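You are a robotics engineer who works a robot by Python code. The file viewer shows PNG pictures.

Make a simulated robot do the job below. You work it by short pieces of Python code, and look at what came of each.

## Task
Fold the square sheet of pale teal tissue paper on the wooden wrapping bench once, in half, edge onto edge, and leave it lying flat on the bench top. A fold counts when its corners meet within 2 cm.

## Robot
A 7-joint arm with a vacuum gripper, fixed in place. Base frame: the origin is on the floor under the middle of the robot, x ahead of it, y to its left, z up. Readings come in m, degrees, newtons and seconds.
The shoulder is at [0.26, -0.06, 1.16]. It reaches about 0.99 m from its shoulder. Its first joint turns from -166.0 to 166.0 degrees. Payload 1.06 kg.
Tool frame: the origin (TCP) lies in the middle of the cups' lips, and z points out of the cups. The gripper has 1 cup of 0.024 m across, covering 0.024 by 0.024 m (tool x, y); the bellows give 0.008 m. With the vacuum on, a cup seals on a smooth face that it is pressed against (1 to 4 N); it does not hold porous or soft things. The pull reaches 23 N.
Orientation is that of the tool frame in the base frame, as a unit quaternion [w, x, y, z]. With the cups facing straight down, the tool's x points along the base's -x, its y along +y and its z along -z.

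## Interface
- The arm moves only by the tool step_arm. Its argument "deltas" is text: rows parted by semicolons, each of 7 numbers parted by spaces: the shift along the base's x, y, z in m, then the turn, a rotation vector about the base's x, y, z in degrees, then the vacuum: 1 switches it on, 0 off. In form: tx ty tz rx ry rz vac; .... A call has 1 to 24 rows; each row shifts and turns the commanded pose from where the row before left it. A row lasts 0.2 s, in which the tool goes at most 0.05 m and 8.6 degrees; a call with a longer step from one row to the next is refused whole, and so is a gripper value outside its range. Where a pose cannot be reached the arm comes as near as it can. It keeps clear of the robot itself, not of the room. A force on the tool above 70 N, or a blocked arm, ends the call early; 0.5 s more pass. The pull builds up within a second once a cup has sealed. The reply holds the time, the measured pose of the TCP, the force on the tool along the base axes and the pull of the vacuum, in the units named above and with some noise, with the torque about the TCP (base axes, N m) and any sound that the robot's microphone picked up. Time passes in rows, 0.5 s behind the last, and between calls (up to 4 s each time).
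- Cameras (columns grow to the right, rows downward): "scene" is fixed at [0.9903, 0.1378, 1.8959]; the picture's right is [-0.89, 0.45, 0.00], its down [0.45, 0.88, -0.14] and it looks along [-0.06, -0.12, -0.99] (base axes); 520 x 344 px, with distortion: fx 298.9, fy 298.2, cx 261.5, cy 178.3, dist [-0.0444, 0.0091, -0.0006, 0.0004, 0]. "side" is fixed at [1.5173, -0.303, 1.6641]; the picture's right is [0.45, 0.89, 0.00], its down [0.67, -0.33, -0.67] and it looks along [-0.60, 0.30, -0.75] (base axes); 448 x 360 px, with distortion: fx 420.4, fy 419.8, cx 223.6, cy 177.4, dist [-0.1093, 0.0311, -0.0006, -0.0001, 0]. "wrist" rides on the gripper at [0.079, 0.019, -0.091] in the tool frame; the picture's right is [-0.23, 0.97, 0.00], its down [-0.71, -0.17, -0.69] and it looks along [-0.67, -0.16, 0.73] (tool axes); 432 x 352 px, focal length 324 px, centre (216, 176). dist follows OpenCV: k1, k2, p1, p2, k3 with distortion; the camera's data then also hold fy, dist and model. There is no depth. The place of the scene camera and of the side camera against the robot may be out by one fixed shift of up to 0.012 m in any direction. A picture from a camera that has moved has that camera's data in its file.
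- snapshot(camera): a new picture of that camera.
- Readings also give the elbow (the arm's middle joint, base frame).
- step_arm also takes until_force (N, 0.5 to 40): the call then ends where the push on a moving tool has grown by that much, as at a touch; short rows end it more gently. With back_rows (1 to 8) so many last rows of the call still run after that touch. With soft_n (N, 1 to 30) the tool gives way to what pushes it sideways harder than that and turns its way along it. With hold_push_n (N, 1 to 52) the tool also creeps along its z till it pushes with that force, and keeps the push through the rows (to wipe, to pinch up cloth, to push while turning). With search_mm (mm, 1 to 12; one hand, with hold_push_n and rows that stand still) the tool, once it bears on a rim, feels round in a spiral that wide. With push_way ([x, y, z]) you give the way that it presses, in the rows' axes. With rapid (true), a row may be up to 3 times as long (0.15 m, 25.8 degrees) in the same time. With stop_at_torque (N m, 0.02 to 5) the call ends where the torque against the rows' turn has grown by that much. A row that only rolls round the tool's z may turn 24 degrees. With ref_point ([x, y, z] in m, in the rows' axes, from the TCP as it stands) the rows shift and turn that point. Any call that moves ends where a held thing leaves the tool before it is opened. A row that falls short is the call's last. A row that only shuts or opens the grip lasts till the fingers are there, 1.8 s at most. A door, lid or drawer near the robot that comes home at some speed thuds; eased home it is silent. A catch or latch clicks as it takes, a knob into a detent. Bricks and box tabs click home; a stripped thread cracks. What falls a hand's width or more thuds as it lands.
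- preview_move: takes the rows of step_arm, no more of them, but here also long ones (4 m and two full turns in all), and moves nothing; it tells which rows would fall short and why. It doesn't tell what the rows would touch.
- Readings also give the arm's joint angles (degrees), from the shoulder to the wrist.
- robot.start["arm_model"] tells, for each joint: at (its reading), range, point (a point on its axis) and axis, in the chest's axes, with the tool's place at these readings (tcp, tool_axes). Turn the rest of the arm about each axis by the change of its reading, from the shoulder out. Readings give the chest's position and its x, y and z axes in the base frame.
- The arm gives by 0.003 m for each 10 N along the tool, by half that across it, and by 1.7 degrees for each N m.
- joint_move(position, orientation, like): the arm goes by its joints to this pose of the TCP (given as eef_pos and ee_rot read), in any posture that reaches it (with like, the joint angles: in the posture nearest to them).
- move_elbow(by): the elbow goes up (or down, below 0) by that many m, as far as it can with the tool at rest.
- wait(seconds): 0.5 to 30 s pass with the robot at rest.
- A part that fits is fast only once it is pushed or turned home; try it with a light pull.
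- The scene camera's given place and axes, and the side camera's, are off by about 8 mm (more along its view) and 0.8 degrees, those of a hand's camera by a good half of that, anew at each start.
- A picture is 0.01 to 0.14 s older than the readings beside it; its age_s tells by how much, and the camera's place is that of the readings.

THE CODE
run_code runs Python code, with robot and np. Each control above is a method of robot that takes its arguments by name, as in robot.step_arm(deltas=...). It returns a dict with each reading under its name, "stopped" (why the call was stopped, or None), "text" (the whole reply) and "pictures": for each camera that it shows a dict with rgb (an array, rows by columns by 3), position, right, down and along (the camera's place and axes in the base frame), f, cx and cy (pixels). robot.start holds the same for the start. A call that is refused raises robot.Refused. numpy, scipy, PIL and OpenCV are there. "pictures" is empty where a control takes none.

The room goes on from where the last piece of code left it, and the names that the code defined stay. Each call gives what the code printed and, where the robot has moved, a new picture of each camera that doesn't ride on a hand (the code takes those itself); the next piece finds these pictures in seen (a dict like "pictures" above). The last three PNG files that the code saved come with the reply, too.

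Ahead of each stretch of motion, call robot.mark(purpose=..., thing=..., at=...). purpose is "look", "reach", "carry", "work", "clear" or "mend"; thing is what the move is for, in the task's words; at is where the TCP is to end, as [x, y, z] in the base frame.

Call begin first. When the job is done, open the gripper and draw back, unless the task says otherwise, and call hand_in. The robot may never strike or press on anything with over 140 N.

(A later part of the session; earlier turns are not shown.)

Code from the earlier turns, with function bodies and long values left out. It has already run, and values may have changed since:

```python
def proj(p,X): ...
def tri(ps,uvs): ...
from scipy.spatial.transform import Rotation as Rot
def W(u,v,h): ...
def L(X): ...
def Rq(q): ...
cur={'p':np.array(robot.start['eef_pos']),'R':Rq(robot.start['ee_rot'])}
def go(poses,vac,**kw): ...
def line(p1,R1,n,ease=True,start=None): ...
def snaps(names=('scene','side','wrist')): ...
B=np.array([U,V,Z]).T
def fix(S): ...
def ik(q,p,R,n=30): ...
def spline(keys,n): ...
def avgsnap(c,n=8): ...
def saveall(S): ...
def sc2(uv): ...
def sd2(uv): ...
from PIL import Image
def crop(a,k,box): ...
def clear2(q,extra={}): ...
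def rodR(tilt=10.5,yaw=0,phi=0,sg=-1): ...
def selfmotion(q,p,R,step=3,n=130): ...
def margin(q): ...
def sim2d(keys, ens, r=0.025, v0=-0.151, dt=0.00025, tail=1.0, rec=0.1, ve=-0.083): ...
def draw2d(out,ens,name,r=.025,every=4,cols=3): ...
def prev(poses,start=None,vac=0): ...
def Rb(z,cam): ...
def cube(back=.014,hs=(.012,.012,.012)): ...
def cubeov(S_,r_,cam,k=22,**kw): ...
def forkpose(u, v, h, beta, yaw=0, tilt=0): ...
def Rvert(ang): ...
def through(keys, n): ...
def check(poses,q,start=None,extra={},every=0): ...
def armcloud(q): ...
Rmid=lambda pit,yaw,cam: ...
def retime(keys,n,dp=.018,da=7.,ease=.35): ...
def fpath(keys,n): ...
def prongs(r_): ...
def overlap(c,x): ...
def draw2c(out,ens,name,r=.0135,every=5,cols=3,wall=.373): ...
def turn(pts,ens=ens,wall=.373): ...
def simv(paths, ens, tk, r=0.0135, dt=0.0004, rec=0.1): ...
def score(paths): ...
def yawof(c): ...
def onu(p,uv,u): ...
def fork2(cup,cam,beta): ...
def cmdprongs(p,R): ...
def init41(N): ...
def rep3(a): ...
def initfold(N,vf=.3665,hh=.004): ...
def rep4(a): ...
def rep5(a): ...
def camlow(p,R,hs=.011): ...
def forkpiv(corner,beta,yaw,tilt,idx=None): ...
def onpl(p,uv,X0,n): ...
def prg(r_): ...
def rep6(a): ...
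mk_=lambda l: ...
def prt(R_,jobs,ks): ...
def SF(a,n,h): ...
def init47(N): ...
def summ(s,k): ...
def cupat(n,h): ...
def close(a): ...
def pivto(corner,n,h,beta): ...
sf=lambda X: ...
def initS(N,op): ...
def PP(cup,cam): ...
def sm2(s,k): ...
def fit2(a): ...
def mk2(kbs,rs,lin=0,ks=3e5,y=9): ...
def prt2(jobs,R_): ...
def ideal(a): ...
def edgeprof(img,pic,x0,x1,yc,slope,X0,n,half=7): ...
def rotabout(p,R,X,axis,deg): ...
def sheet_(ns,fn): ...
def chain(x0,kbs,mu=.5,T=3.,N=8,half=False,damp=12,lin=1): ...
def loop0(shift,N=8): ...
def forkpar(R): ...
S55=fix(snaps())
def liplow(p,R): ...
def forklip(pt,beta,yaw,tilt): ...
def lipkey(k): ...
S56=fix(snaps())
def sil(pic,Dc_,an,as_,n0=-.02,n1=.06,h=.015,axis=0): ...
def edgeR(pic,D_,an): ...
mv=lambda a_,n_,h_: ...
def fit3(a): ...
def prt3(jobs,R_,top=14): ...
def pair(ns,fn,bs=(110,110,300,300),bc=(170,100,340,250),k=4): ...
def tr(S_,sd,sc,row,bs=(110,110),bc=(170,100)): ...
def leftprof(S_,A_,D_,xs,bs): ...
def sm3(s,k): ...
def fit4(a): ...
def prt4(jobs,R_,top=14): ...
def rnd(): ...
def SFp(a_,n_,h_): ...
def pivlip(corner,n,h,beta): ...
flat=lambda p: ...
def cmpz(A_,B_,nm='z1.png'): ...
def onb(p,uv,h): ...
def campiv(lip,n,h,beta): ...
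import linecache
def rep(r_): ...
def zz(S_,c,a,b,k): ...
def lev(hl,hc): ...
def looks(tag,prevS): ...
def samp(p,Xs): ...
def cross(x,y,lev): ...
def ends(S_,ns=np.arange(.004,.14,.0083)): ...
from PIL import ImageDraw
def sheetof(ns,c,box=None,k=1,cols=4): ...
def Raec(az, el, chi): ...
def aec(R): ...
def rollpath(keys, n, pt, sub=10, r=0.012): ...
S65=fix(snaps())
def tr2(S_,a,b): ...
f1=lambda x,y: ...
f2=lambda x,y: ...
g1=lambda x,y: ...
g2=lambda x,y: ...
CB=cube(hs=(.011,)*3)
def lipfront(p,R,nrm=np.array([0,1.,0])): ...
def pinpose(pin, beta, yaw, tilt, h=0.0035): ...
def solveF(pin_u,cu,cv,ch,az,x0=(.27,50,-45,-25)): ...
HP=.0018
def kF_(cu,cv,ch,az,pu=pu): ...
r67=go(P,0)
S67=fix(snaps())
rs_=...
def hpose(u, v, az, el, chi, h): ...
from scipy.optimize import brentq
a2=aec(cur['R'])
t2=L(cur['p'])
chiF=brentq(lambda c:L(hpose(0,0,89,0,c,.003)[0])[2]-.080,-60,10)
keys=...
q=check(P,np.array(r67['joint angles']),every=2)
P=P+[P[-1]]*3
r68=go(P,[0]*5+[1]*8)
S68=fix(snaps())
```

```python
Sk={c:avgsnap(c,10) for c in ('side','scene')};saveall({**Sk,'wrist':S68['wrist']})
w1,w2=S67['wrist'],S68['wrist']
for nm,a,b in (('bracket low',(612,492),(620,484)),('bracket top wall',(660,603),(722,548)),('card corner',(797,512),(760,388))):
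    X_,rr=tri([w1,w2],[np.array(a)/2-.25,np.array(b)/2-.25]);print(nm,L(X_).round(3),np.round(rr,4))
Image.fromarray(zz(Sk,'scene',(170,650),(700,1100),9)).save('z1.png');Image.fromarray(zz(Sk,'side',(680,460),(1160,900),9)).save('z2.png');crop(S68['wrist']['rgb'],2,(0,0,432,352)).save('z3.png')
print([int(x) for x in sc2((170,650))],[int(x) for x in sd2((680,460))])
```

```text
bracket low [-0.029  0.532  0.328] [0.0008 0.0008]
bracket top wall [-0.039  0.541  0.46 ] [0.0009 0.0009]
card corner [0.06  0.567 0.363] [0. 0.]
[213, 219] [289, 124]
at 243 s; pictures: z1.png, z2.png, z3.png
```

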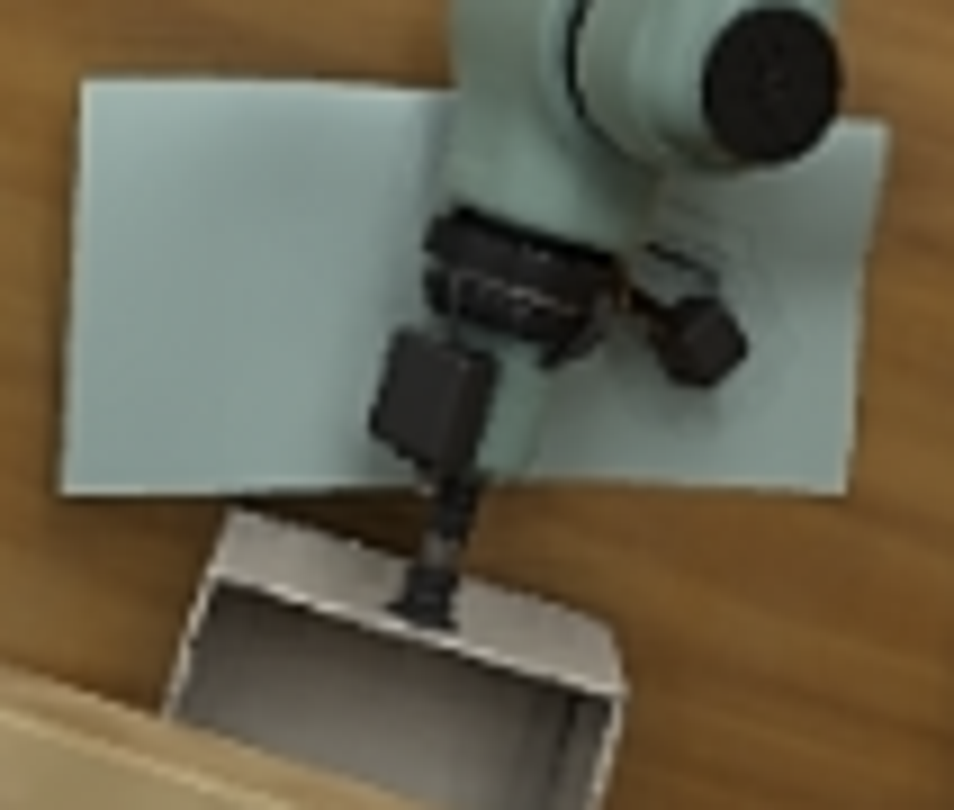

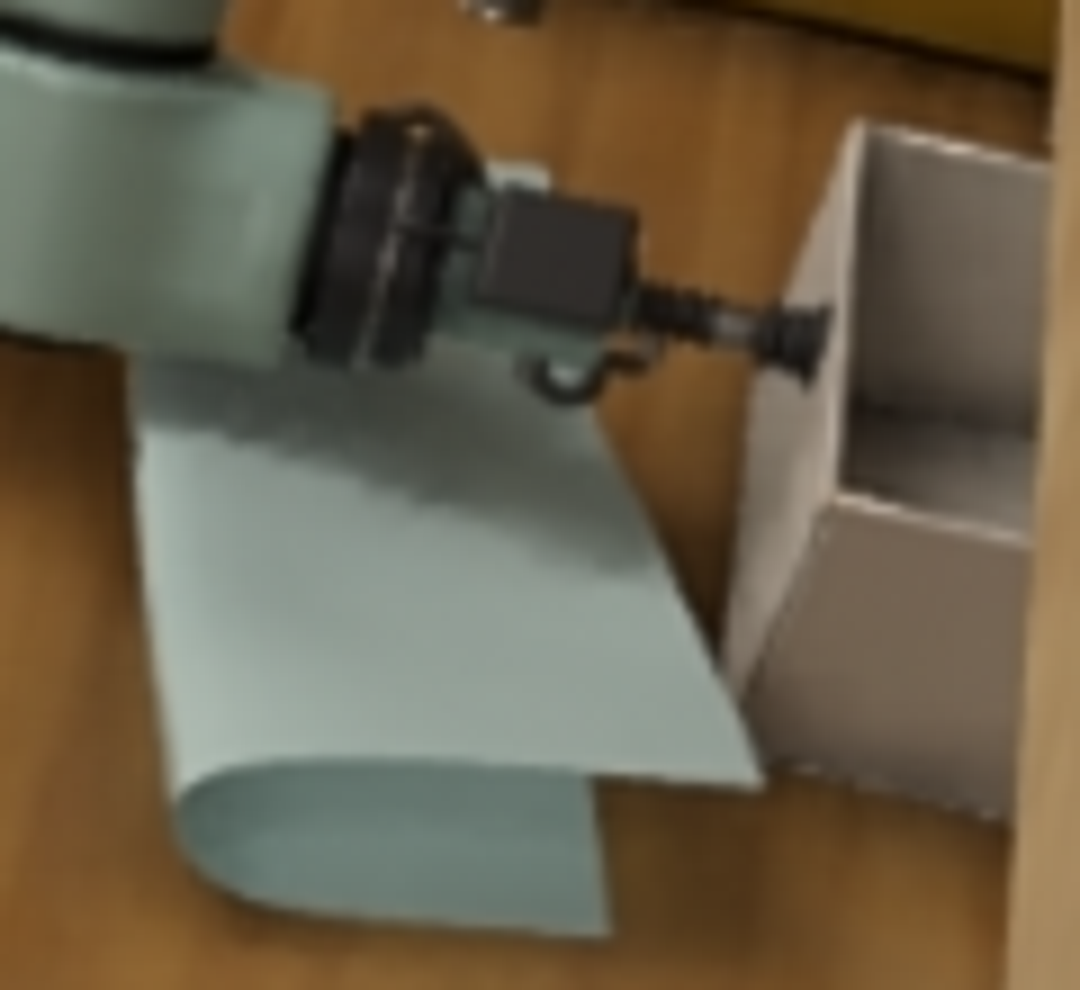

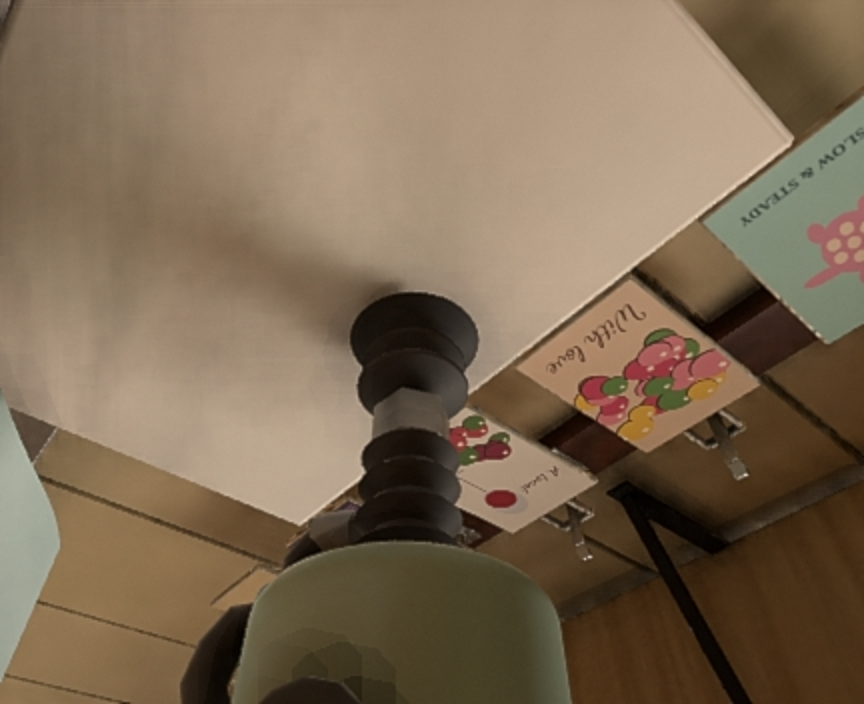

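```python
X_,rr=tri([S55['wrist'],w1,w2],[np.array((368,189.)),np.array((509,431))/2-.25,np.array((499,498))/2-.25]);print('cherry',L(X_).round(3),np.round(rr,4))
h1=lambda x,y:np.array([x,y])/9+[213,219]-.5;h2=lambda x,y:np.array([x,y])/9+[289,124]-.5
A_=tr2(Sk,h1(60,494),h2(768,790));B_=tr2(Sk,h1(847,495),h2(546,162));D_=onb(Sk['side'],h2(611,938),0);D2=onb(Sk['side'],h2(590,778),0)
print(A_,B_,D_,D2,'fL',tr2(Sk,h1(82,78),h2(172,815)),'fR',onb(Sk['scene'],h1(890,125),.015))
print('bottom edge dir',np.degrees(np.arctan2(*(D2-D_)[[1,0]])),'pin',camlow(cur['p'],cur['R'])[0])
print('box',tr2(Sk,h1(205,572),h2(828,495)),tr2(Sk,h1(628,690),h2(857,117)))
# base of the back wall in the wrist picture of state 56
for uv in ((724-432,806-704),(735-432,740-704)): print(onb(S56['wrist'],np.array(uv,float),0).round(3))
crop(S56['wrist']['rgb'],3,(230,0,432,352)).save('z1.png')
```

```text
cherry [-0.083  0.529  0.28 ] [0.0022 0.001  0.0012]
(array([-0.0472,  0.3952,  0.0539]), np.float64(0.0003)) (array([0.2155, 0.3217, 0.0012]), np.float64(0.0004)) [-0.06019252  0.37291497  0.        ] [-0.01148817  0.36162824  0.        ] fL (array([-0.0862,  0.2614,  0.0357]), np.float64(0.0005)) fR [0.19059368 0.19243857 0.015     ]
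bottom edge dir -13.047397459865437 pin [0.15244865 0.28757763 0.003     ]
box (array([0.0082, 0.393 , 0.0999]), np.float64(0.0008)) (array([0.1476, 0.3888, 0.0998]), np.float64(0.0007))
[0.006 0.377 0.   ]
[0.039 0.379 0.   ]
at 243 s; pictures: z1.png
```

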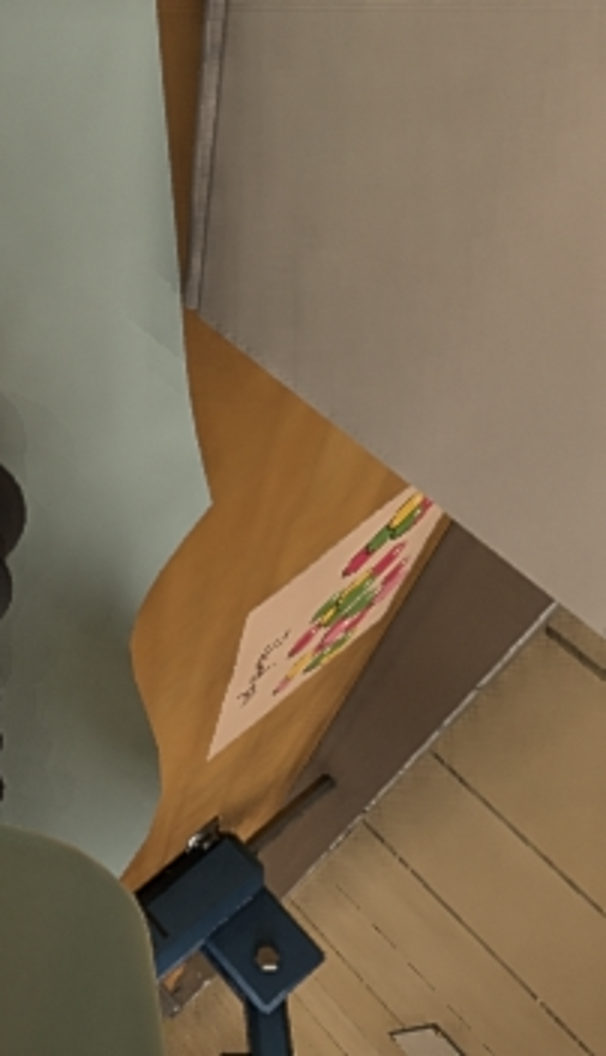

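```python
for uv in ((450,520),(370,655),(290,790)): print(onb(S56['wrist'],np.array(uv)/3+[230,0]-.33,0).round(3))
for uv in ((848,338),(760,460),(700,518)): print('S65',onb(S65['wrist'],np.array(uv)/2-.25,0).round(3))
print('card',[onb(S56['wrist'],np.array(uv)/3+[230,0]-.33,0).round(3) for uv in ((250,612),(208,758),(445,512),(380,622))])
crop(S65['wrist']['rgb'],5,(330,110,432,300)).save('z1.png')
```

```text
[-0.244  0.54   0.   ]
[-0.386  0.539  0.   ]
[-0.658  0.538  0.   ]
S65 [-0.206  0.459  0.   ]
S65 [-0.388  0.463  0.   ]
S65 [-0.479  0.428 -0.   ]
card [array([-0.16 ,  0.416,  0.   ]), array([-0.314,  0.416,  0.   ]), array([-0.226,  0.529,  0.   ]), array([-0.326,  0.527,  0.   ])]
at 243 s; pictures: z1.png
```

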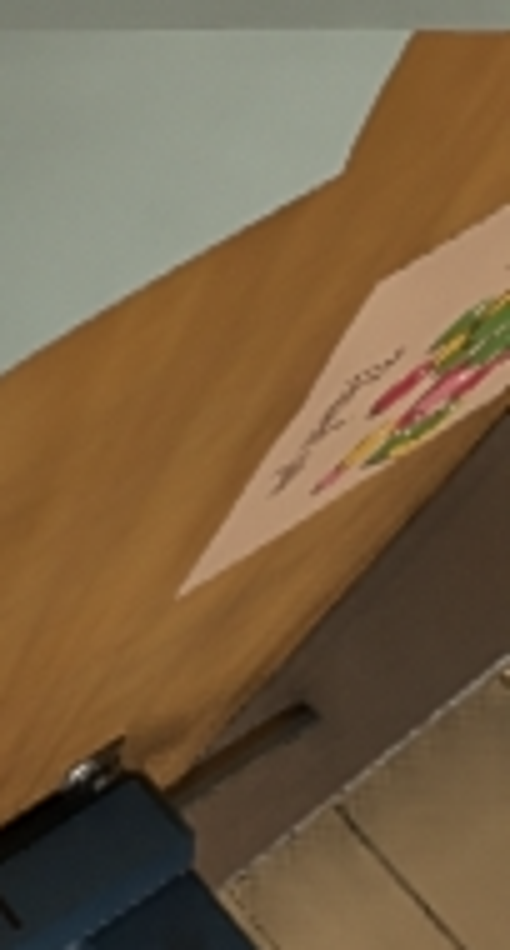

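```python
R0b=cur['R'];p0b=cur['p'].copy();DB=.145
pmeas,Rmeas=np.array(r68['eef_pos']),Rq(r68['ee_rot'])
fl,fr=np.array([.0082,.3925,0]),np.array([.1485,.3890,0]);ex=(fr-fl)/np.linalg.norm(fr-fl);ey=np.array([-ex[1],ex[0],0])
BOX=np.array([Rmeas.inv().apply(W(*(c+ey*d+[0,0,h]))-pmeas) for h in (0,.098) for d in (0,DB) for c in (fl,fr)])
BC=BOX[:4].mean(0)
def boxL(p,R): return np.array([L(x) for x in p+R.apply(BOX)])
Zb=B@np.array([0,0,1.]);zf=R0b.apply([0,0,1.]);zf=zf-Zb*(zf@Zb);zf/=np.linalg.norm(zf);lf=np.cross(Zb,zf);lf=lf*np.sign(lf@(B@np.array([-1.,0,0])))
def Rbox(yaw,pitch,roll):
    return Rot.from_rotvec(np.radians(yaw)*np.cross(zf,lf))*Rot.from_rotvec(np.radians(pitch)*np.cross(zf,Zb))*Rot.from_rotvec(np.radians(roll)*np.cross(lf,Zb))*R0b
def bpin(u,v,h,yaw,pitch,roll):
    R=Rbox(yaw,pitch,roll);p=W(u,v,0)-R.apply(CB[0]);return p+(W(0,0,h)-W(0,0,camlow(p,R)[0,2])),R
pinb=L(p0b+R0b.apply(CB[0]));print(pinb,np.linalg.norm(bpin(*pinb,0,0,0)[0]-p0b))
keys=[(0,*pinb,0,0,0),(3,*pinb,0,7,11),(6,*pinb,8,15,20),(14,*pinb,48,16,20),(16,*pinb,54,15,18)]
P=[bpin(*k) for k in spline(keys,16)]
q=check(P,np.array(r68['joint angles']),every=2)
qq=np.array(r68['joint angles']);st=(cur['p'],cur['R'])
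for i,p_ in enumerate(P):
    for pp,RR in line(*p_,3,False,st): qq=ik(qq,pp,RR,4)
    st=p_;b=boxL(*p_)
    if i%2: print(i,'az',aec(p_[1])[:2].round(),'bottom',b[:4].round(3).tolist(),'maxv %.3f maxh %.3f'%(b[:,1].max(),b[:,2].max()),{n_:round(P_[:,2].min()-r_,3) for n_,(P_,r_) in armcloud(qq).items() if n_ in('wrist','tool','fend','fore')})
print(prev(P)['text'])
```

```text
[0.15244865 0.28757763 0.003     ] 0.0
    0 q [  5 106 102  56 -49  -4 -29] elbow [ 0.12 -0.18  0.15] wrist [0.082 0.189 0.081] fore-end [0.115 0.186 0.141]
    2 q [  7 109 105  62 -56  -7 -33] elbow [ 0.12 -0.19  0.13] wrist [0.092 0.182 0.08 ] fore-end [0.128 0.174 0.138]
    4 q [  9 111 103  69 -57 -18 -41] elbow [ 0.11 -0.21  0.12] wrist [0.113 0.169 0.075] fore-end [0.149 0.158 0.131]
    6 q [ 10 110 100  72 -49 -28 -50] elbow [ 0.1  -0.21  0.13] wrist [0.132 0.163 0.072] fore-end [0.162 0.152 0.132]
    8 q [ 10 109  99  74 -42 -39 -59] elbow [ 0.11 -0.21  0.13] wrist [0.155 0.161 0.071] fore-end [0.177 0.15  0.135]
    10 q [  9 110 100  75 -39 -52 -66] elbow [ 0.11 -0.21  0.12] wrist [0.18  0.164 0.071] fore-end [0.197 0.152 0.136]
    12 q [  7 111 102  75 -39 -63 -71] elbow [ 0.12 -0.2   0.12] wrist [0.202 0.17  0.07 ] fore-end [0.217 0.159 0.136]
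    14 q [  5 112 103  75 -39 -70 -74] elbow [ 0.13 -0.19  0.11] wrist [0.215 0.177 0.071] fore-end [0.229 0.165 0.136]
step 0.012 6.1 margin 6 dq 7 err 0.0000 {'bench': (0.003, 'cam', 0), 'cart': (0.08, 'upper', 15), 'box': (-0.016, 'tool', 0), 'disp': (0.085, 'wrist', 15), 'shelf': (0.134, 'ej', 4)} 
   q [  5 112 104  74 -39 -73 -74] elbow [ 0.13 -0.19  0.11] wrist [0.218 0.179 0.071] fore-end [0.231 0.166 0.137]
1 az [89. -5.] bottom [[0.008, 0.391, 0.028], [0.147, 0.389, 0.01], [0.012, 0.536, 0.039], [0.151, 0.534, 0.021]] maxv 0.536 maxh 0.136 {'wrist': np.float64(0.031), 'fend': np.float64(0.095), 'fore': np.float64(0.089), 'tool': np.float64(0.047)}
3 az [ 90. -10.] bottom [[0.009, 0.382, 0.055], [0.145, 0.388, 0.02], [0.01, 0.525, 0.08], [0.145, 0.531, 0.045]] maxv 0.531 maxh 0.174 {'wrist': np.float64(0.027), 'fend': np.float64(0.089), 'fore': np.float64(0.075), 'tool': np.float64(0.048)}
5 az [ 97. -15.] bottom [[0.004, 0.357, 0.076], [0.134, 0.384, 0.029], [-0.012, 0.496, 0.113], [0.118, 0.523, 0.066]] maxv 0.523 maxh 0.202 {'wrist': np.float64(0.022), 'fend': np.float64(0.086), 'fore': np.float64(0.074), 'tool': np.float64(0.045)}
7 az [106. -15.] bottom [[-0.005, 0.333, 0.076], [0.119, 0.38, 0.03], [-0.041, 0.468, 0.114], [0.083, 0.515, 0.068]] maxv 0.515 maxh 0.203 {'wrist': np.float64(0.023), 'fend': np.float64(0.092), 'fore': np.float64(0.078), 'tool': np.float64(0.045)}
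9 az [117. -16.] bottom [[-0.01, 0.302, 0.077], [0.102, 0.372, 0.031], [-0.072, 0.427, 0.116], [0.04, 0.497, 0.069]] maxv 0.497 maxh 0.204 {'wrist': np.float64(0.024), 'fend': np.float64(0.096), 'fore': np.float64(0.077), 'tool': np.float64(0.044)}
11 az [128. -16.] bottom [[-0.01, 0.27, 0.077], [0.087, 0.36, 0.031], [-0.095, 0.38, 0.116], [0.002, 0.471, 0.07]] maxv 0.472 maxh 0.205 {'wrist': np.float64(0.025), 'fend': np.float64(0.097), 'fore': np.float64(0.073), 'tool': np.float64(0.044)}
13 az [137. -16.] bottom [[-0.005, 0.244, 0.077], [0.076, 0.349, 0.031], [-0.106, 0.34, 0.116], [-0.025, 0.445, 0.07]] maxv 0.452 maxh 0.205 {'wrist': np.float64(0.025), 'fend': np.float64(0.098), 'fore': np.float64(0.07), 'tool': np.float64(0.044)}
15 az [143. -15.] bottom [[-0.003, 0.228, 0.071], [0.07, 0.341, 0.029], [-0.114, 0.314, 0.108], [-0.041, 0.426, 0.066]] maxv 0.436 maxh 0.198 {'wrist': np.float64(0.026), 'fend': np.float64(0.099), 'fore': np.float64(0.067), 'tool': np.float64(0.044)}
every row is in reach
at 243 s; pictures: scene, side
```

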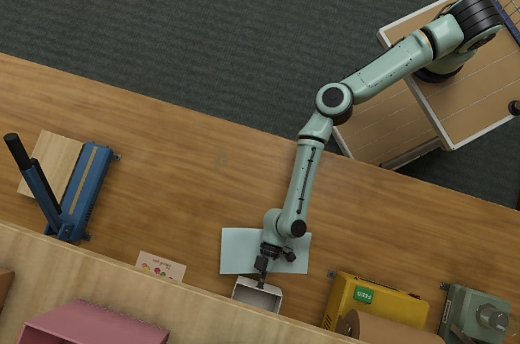

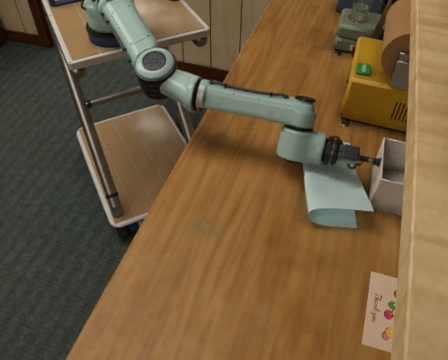

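```python
keys=[(0,*pinb,0,0,0),(3,*pinb,0,6,12),(6,*pinb,7,13,21),(14,*pinb,48,14,22),(16,*pinb,54,14,20)]
PS=[bpin(*k) for k in spline(keys,16)]
robot.mark(purpose='carry',thing='white box, as a weight for the folded tissue paper',at=[float(x) for x in PS[-1][0]])
r69=go(PS[:6],1);rep(r69);S69=fix(snaps())
def overlay(S_,r_,extra=[]):
    b=np.array(r_['eef_pos'])+Rq(r_['ee_rot']).apply(BOX)
    for c,k,bx in (('scene',5,(180,90,410,310)),('side',4,(120,10,410,270))):
        im=crop(S_[c]['rgb'],k,bx);d=ImageDraw.Draw(im);uv=(proj(S_[c],b)-bx[:2]+.5)*k
        for x,y in uv: d.ellipse((x-3,y-3,x+3,y+3),outline=(255,0,0))
        im.save(c+'.png')
crop(S69['wrist']['rgb'],2,(0,0,432,352)).save('wrist.png');overlay(S69,r69)
```

```text
t 244.8 L [0.1045 0.3601 0.1231] z [-0.099  0.968  0.229] F [0.4, -0.7, -0.8] pull 23.0 stop None q [9.6, 105.6, 94.8, 70.5, -50.7, -25.2, -42.6]
cam [array([0.2251, 0.0869, 0.0041]), array([0.2206, 0.068 , 0.0143])] lip [0.1702 0.1577 0.1115] T [-0.02, 0.07, 0.03]
at 245 s; pictures: scene, side, wrist.png, scene.png, side.png
```

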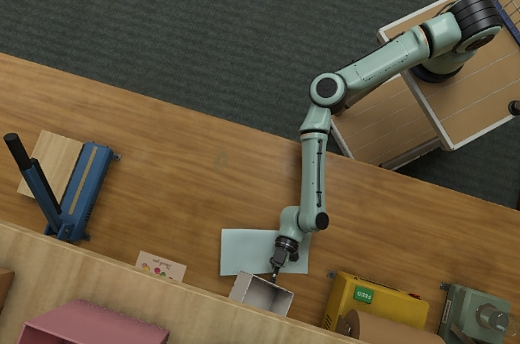

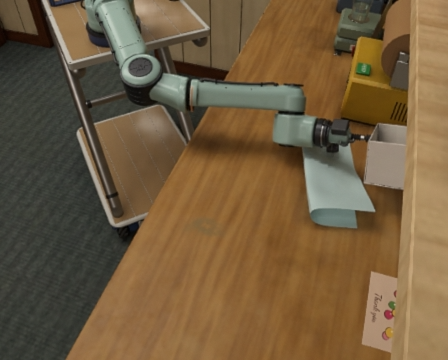

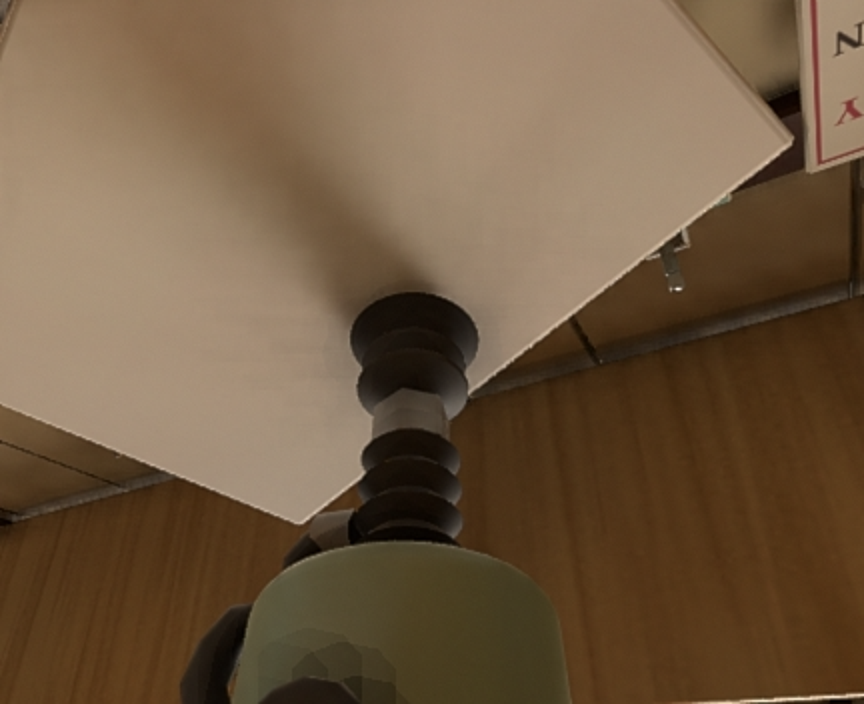

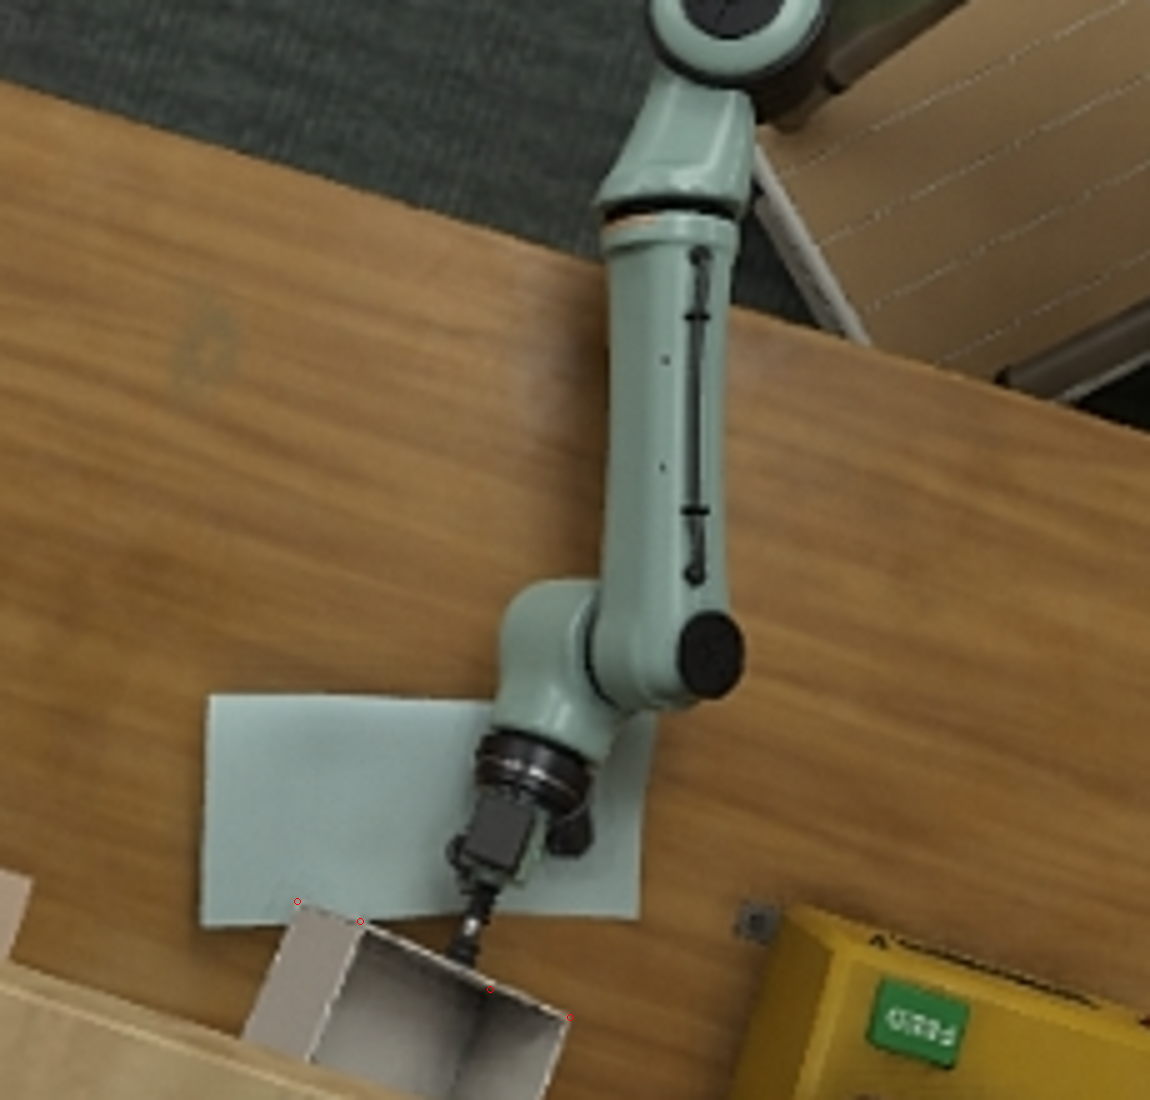

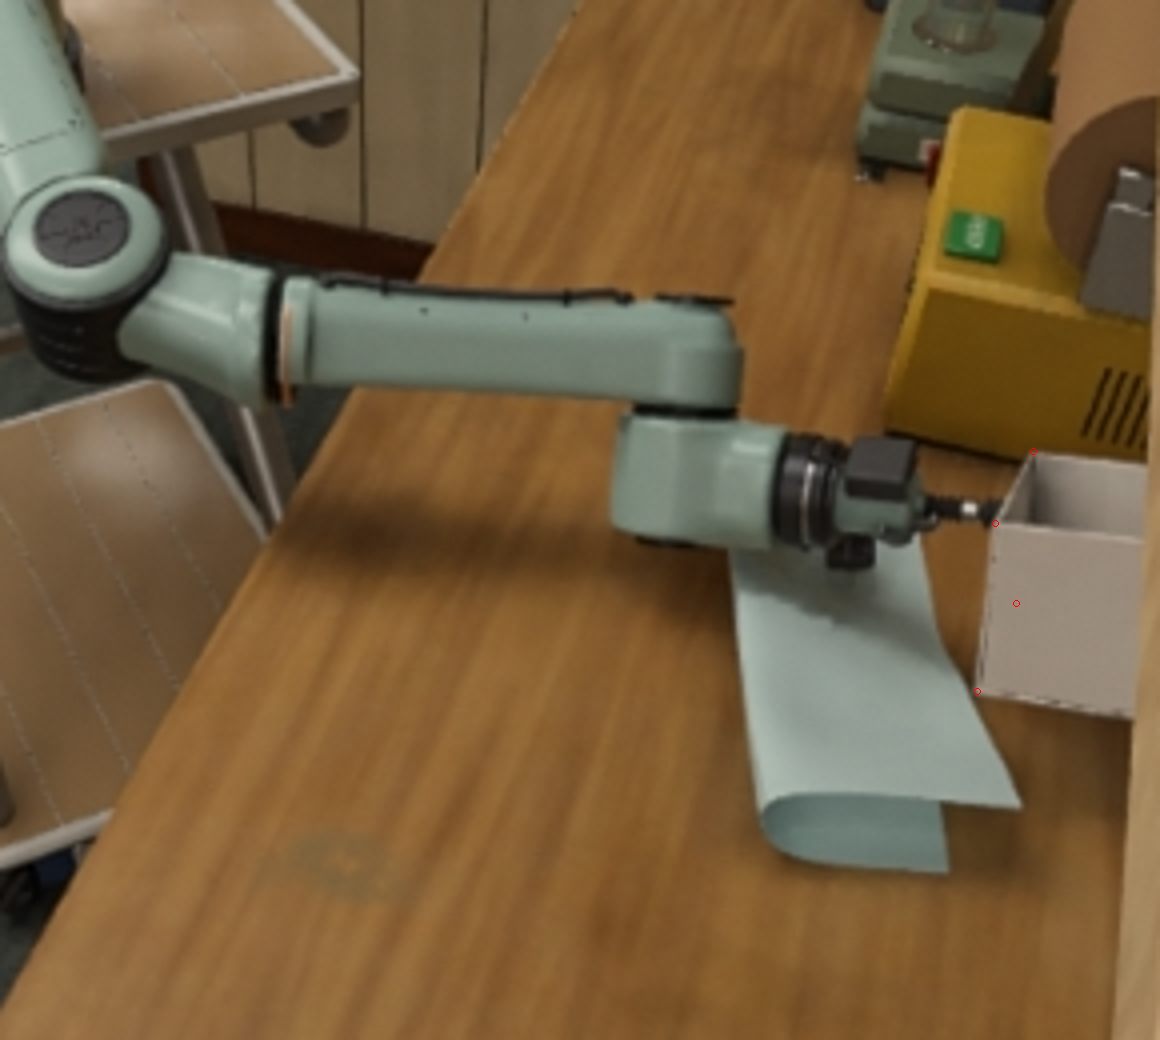

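```python
r70=go(PS[6:]+[PS[-1]]*4,1);rep(r70);S70=fix(snaps());print([l for l in r70['text'].splitlines() if 'mean' in l])
crop(S70['wrist']['rgb'],2,(0,0,432,352)).save('wrist.png');overlay(S70,r70)
```

```text
t 248.6 L [0.0685 0.2978 0.1235] z [-0.772  0.585  0.249] F [0.0, -0.8, 0.0] pull 22.8 stop None q [4.0, 103.6, 92.3, 72.6, -28.9, -77.4, -68.2]
cam [array([0.2252, 0.0865, 0.0037]), array([0.236 , 0.07  , 0.0134])] lip [0.1367 0.0919 0.1119] T [0.01, 0.01, -0.06]
['mean force: [0.13, -0.03, -0.64]']
at 249 s; pictures: scene, side, wrist.png, scene.png, side.png
```

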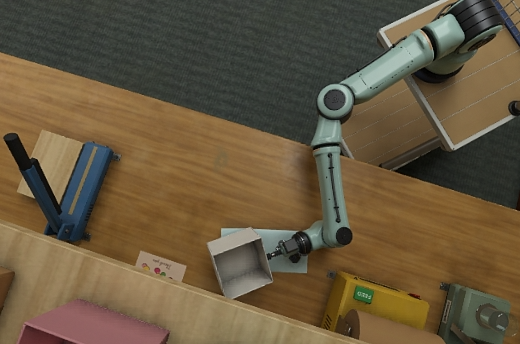

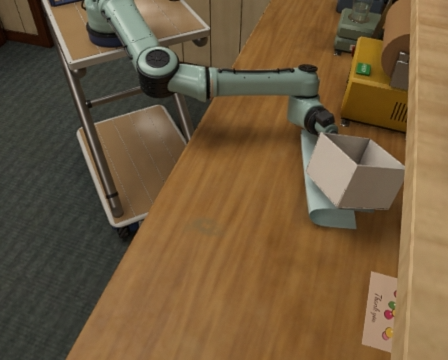

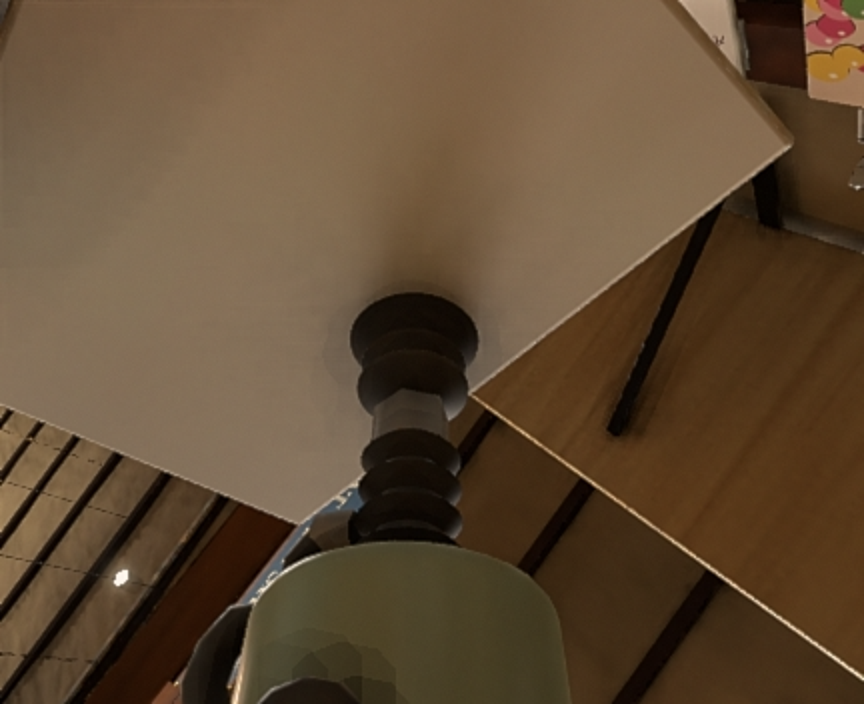

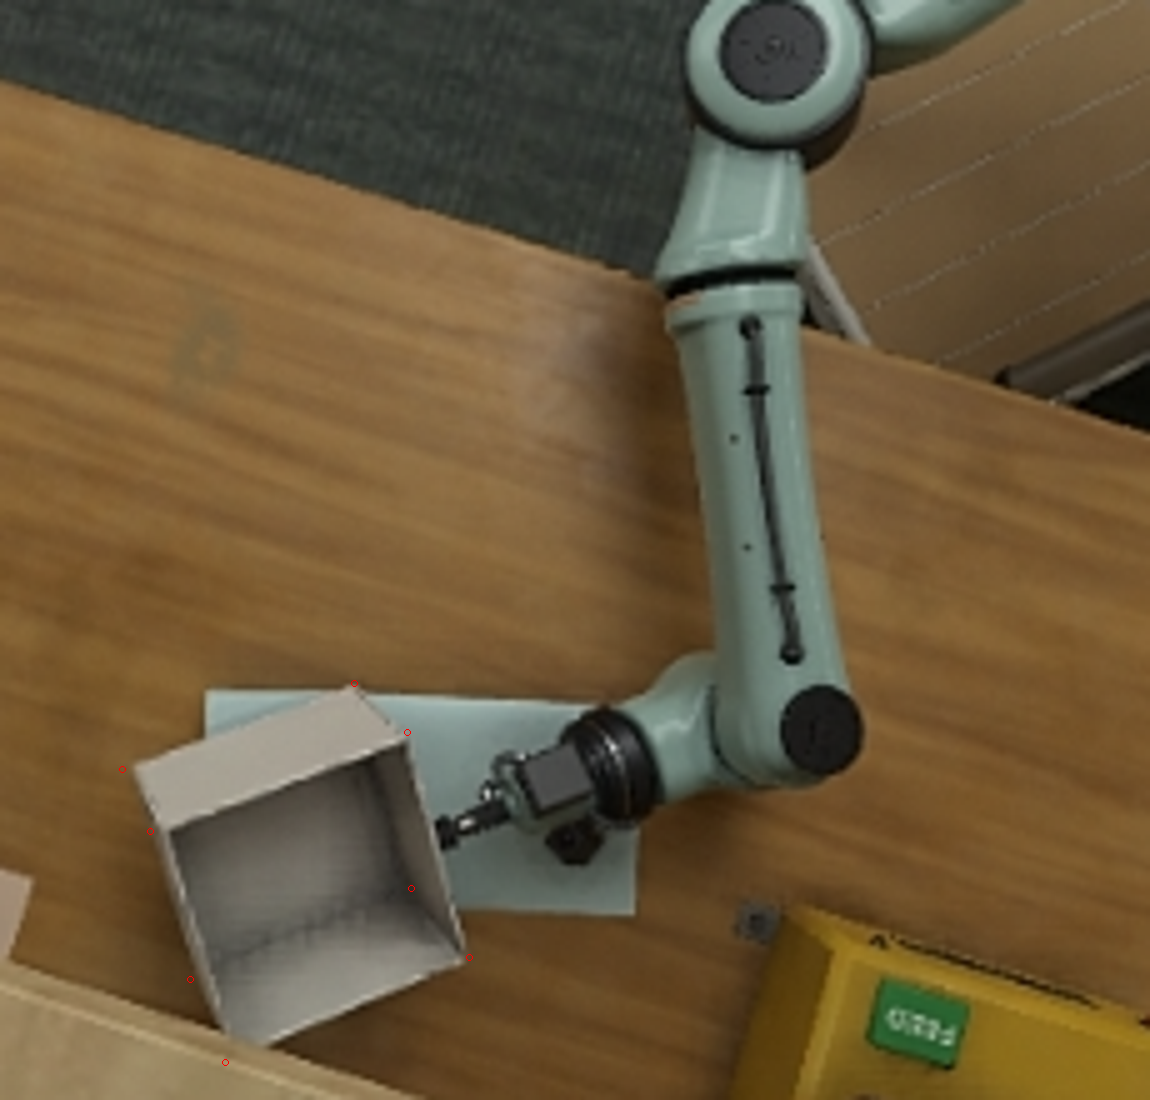

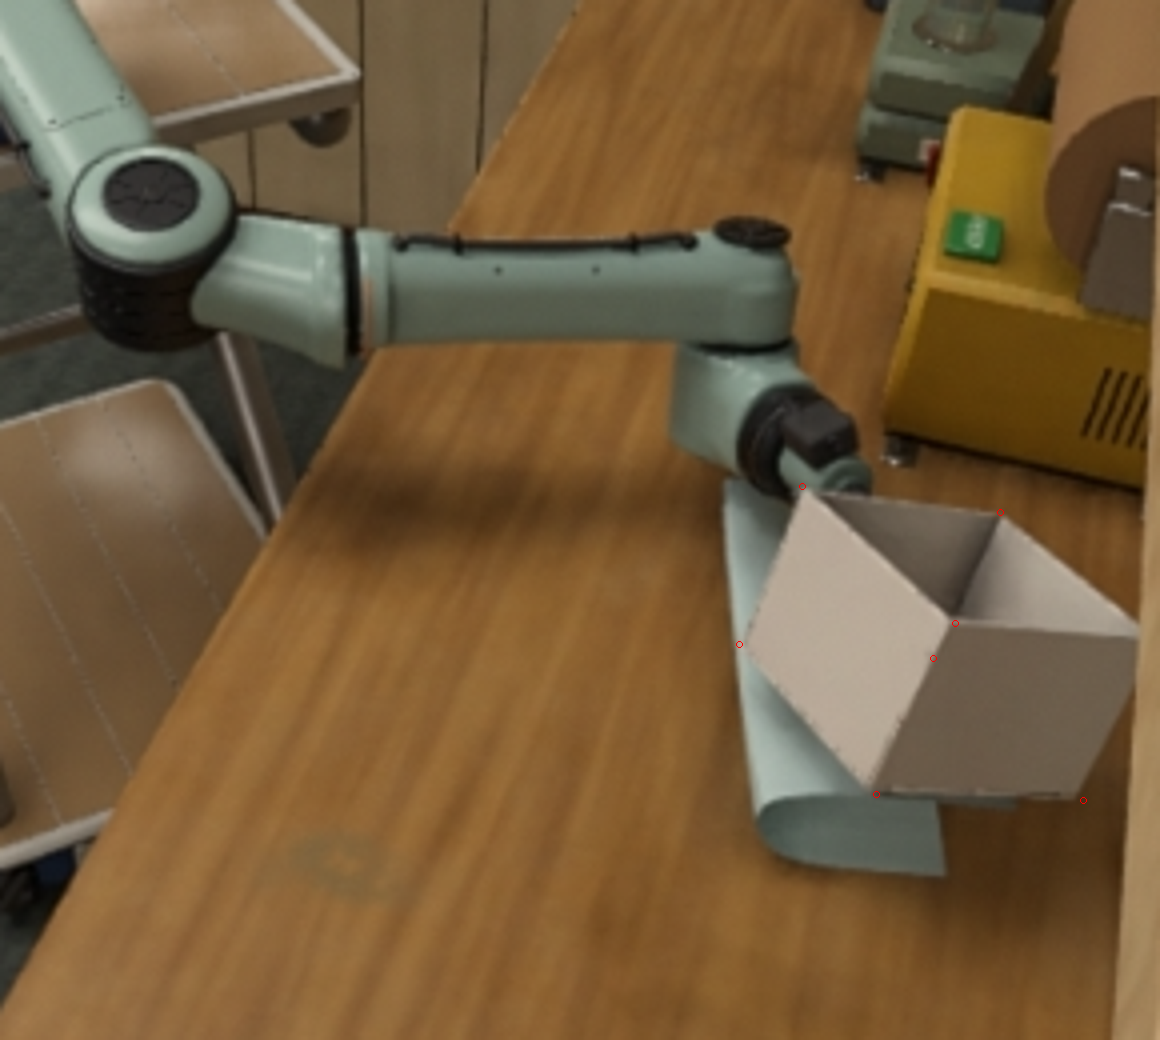

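```python
DB=.138;BOX=np.array([Rmeas.inv().apply(W(*(c+ey*d+[0,0,h]))-pmeas) for h in (0,.098) for d in (0,DB) for c in (fl+ex*.001,fr)]);BC=BOX[:4].mean(0)
Sl={c:avgsnap(c,8) for c in ('side','scene')}
D_=onb(Sl['side'],sd2((945,876)),0);D2=onb(Sl['side'],sd2((937,803)),0);B_=onb(Sl['scene'],sc2((635,915)),.002);print(D_,D2,B_,np.degrees(np.arctan2(*(D2-D_)[[1,0]])))
ds=np.array([np.cos(np.radians(-13)),np.sin(np.radians(-13)),0]);f_=lambda s,h:(pinb[0]+ds[0]*s,pinb[1]+ds[1]*s,h)
keys=[(0,*pinb,54,14,20),(2,*f_(0,.006),57.5,13,13),(5,*f_(0,.034),57.5,4,3),(6.5,*f_(.008,.047),57.5,1,0),(13,*f_(.096,.050),57.5,0,0)]
P=[bpin(*k) for k in spline(keys,14)]
q=check(P,np.array(r70['joint angles']),every=3)
for p_ in P[1::3]: print(boxL(*p_)[:4].round(3).tolist(),L(p_[0]+p_[1].apply(BC)).round(3))
print(prev(P)['text'])
```

```text
[-0.06303546  0.37210594  0.        ] [-0.01288641  0.36138012  0.        ] [0.2145472  0.31930334 0.002     ] -12.072459981848304
    0 q [  4 105  93  72 -29 -79 -66] elbow [ 0.13 -0.18  0.16] wrist [0.22  0.181 0.073] fore-end [0.236 0.176 0.139]
    3 q [  6 106  98  74 -25 -77 -62] elbow [ 0.12 -0.19  0.15] wrist [0.207 0.174 0.091] fore-end [0.214 0.168 0.158]
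    6 q [  8 106 103  75 -18 -76 -61] elbow [ 0.11 -0.19  0.15] wrist [0.201 0.17  0.122] fore-end [0.197 0.162 0.19 ]
    9 q [  7 106 103  79 -17 -80 -62] elbow [ 0.11 -0.19  0.15] wrist [0.226 0.164 0.126] fore-end [0.221 0.156 0.193]
    12 q [  6 107 102  84 -18 -86 -63] elbow [ 0.12 -0.19  0.15] wrist [0.268 0.155 0.127] fore-end [0.262 0.146 0.194]
step 0.018 4.6 margin 11 dq 3 err 0.0000 {'bench': (0.004, 'cam', 0), 'cart': (0.095, 'upper', 13), 'box': (0.071, 'cam', 0), 'disp': (0.035, 'cam', 13), 'shelf': (0.146, 'fend', 6)} 
   q [  6 107 102  86 -18 -88 -63] elbow [ 0.12 -0.19  0.14] wrist [0.285 0.151 0.127] fore-end [0.279 0.141 0.194]
[[-0.004, 0.22, 0.06], [0.066, 0.337, 0.028], [-0.115, 0.295, 0.09], [-0.046, 0.412, 0.059]] [-0.025  0.316  0.059]
[[-0.013, 0.222, 0.047], [0.064, 0.338, 0.037], [-0.127, 0.299, 0.058], [-0.05, 0.415, 0.049]] [-0.031  0.319  0.048]
[[0.001, 0.219, 0.046], [0.079, 0.335, 0.047], [-0.113, 0.296, 0.048], [-0.035, 0.412, 0.048]] [-0.017  0.316  0.047]
[[0.033, 0.212, 0.047], [0.111, 0.327, 0.047], [-0.082, 0.289, 0.047], [-0.004, 0.405, 0.047]] [0.015 0.308 0.047]
[[0.08, 0.201, 0.047], [0.158, 0.317, 0.048], [-0.035, 0.278, 0.047], [0.043, 0.394, 0.047]] [0.062 0.297 0.047]
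every row is in reach
at 249 s; pictures: scene, side
```

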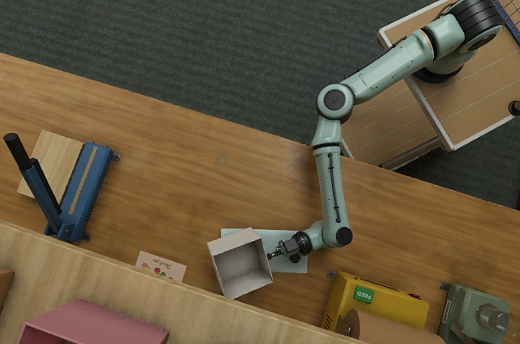

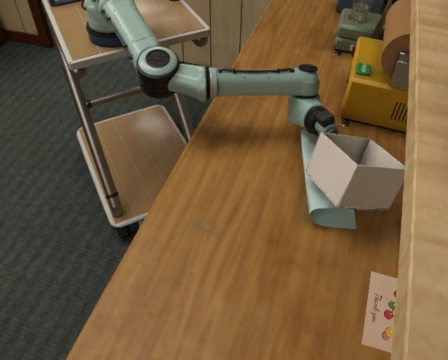

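```python
robot.mark(purpose='carry',thing='white box, as a weight for the folded tissue paper',at=[float(x) for x in P[-1][0]])
r71=go(P+[P[-1]]*3,1);rep(r71);S71=fix(snaps());print([l for l in r71['text'].splitlines() if 'mean' in l])
crop(S71['wrist']['rgb'],2,(0,0,432,352)).save('wrist.png');overlay(S71,r71)
```

```text
t 252.3 L [0.1223 0.2594 0.1262] z [-0.834  0.551  0.005] F [-0.1, 0.1, -0.7] pull 22.4 stop None q [5.7, 101.8, 95.2, 85.1, -12.6, -90.1, -57.8]
cam [array([0.3201, 0.0706, 0.0485]), array([0.3006, 0.0684, 0.0584])] lip [0.1955 0.0558 0.1142] T [-0.01, 0.05, -0.01]
['mean force: [0.16, -0.04, -0.56]']
at 252 s; pictures: scene, side, wrist.png, scene.png, side.png
```

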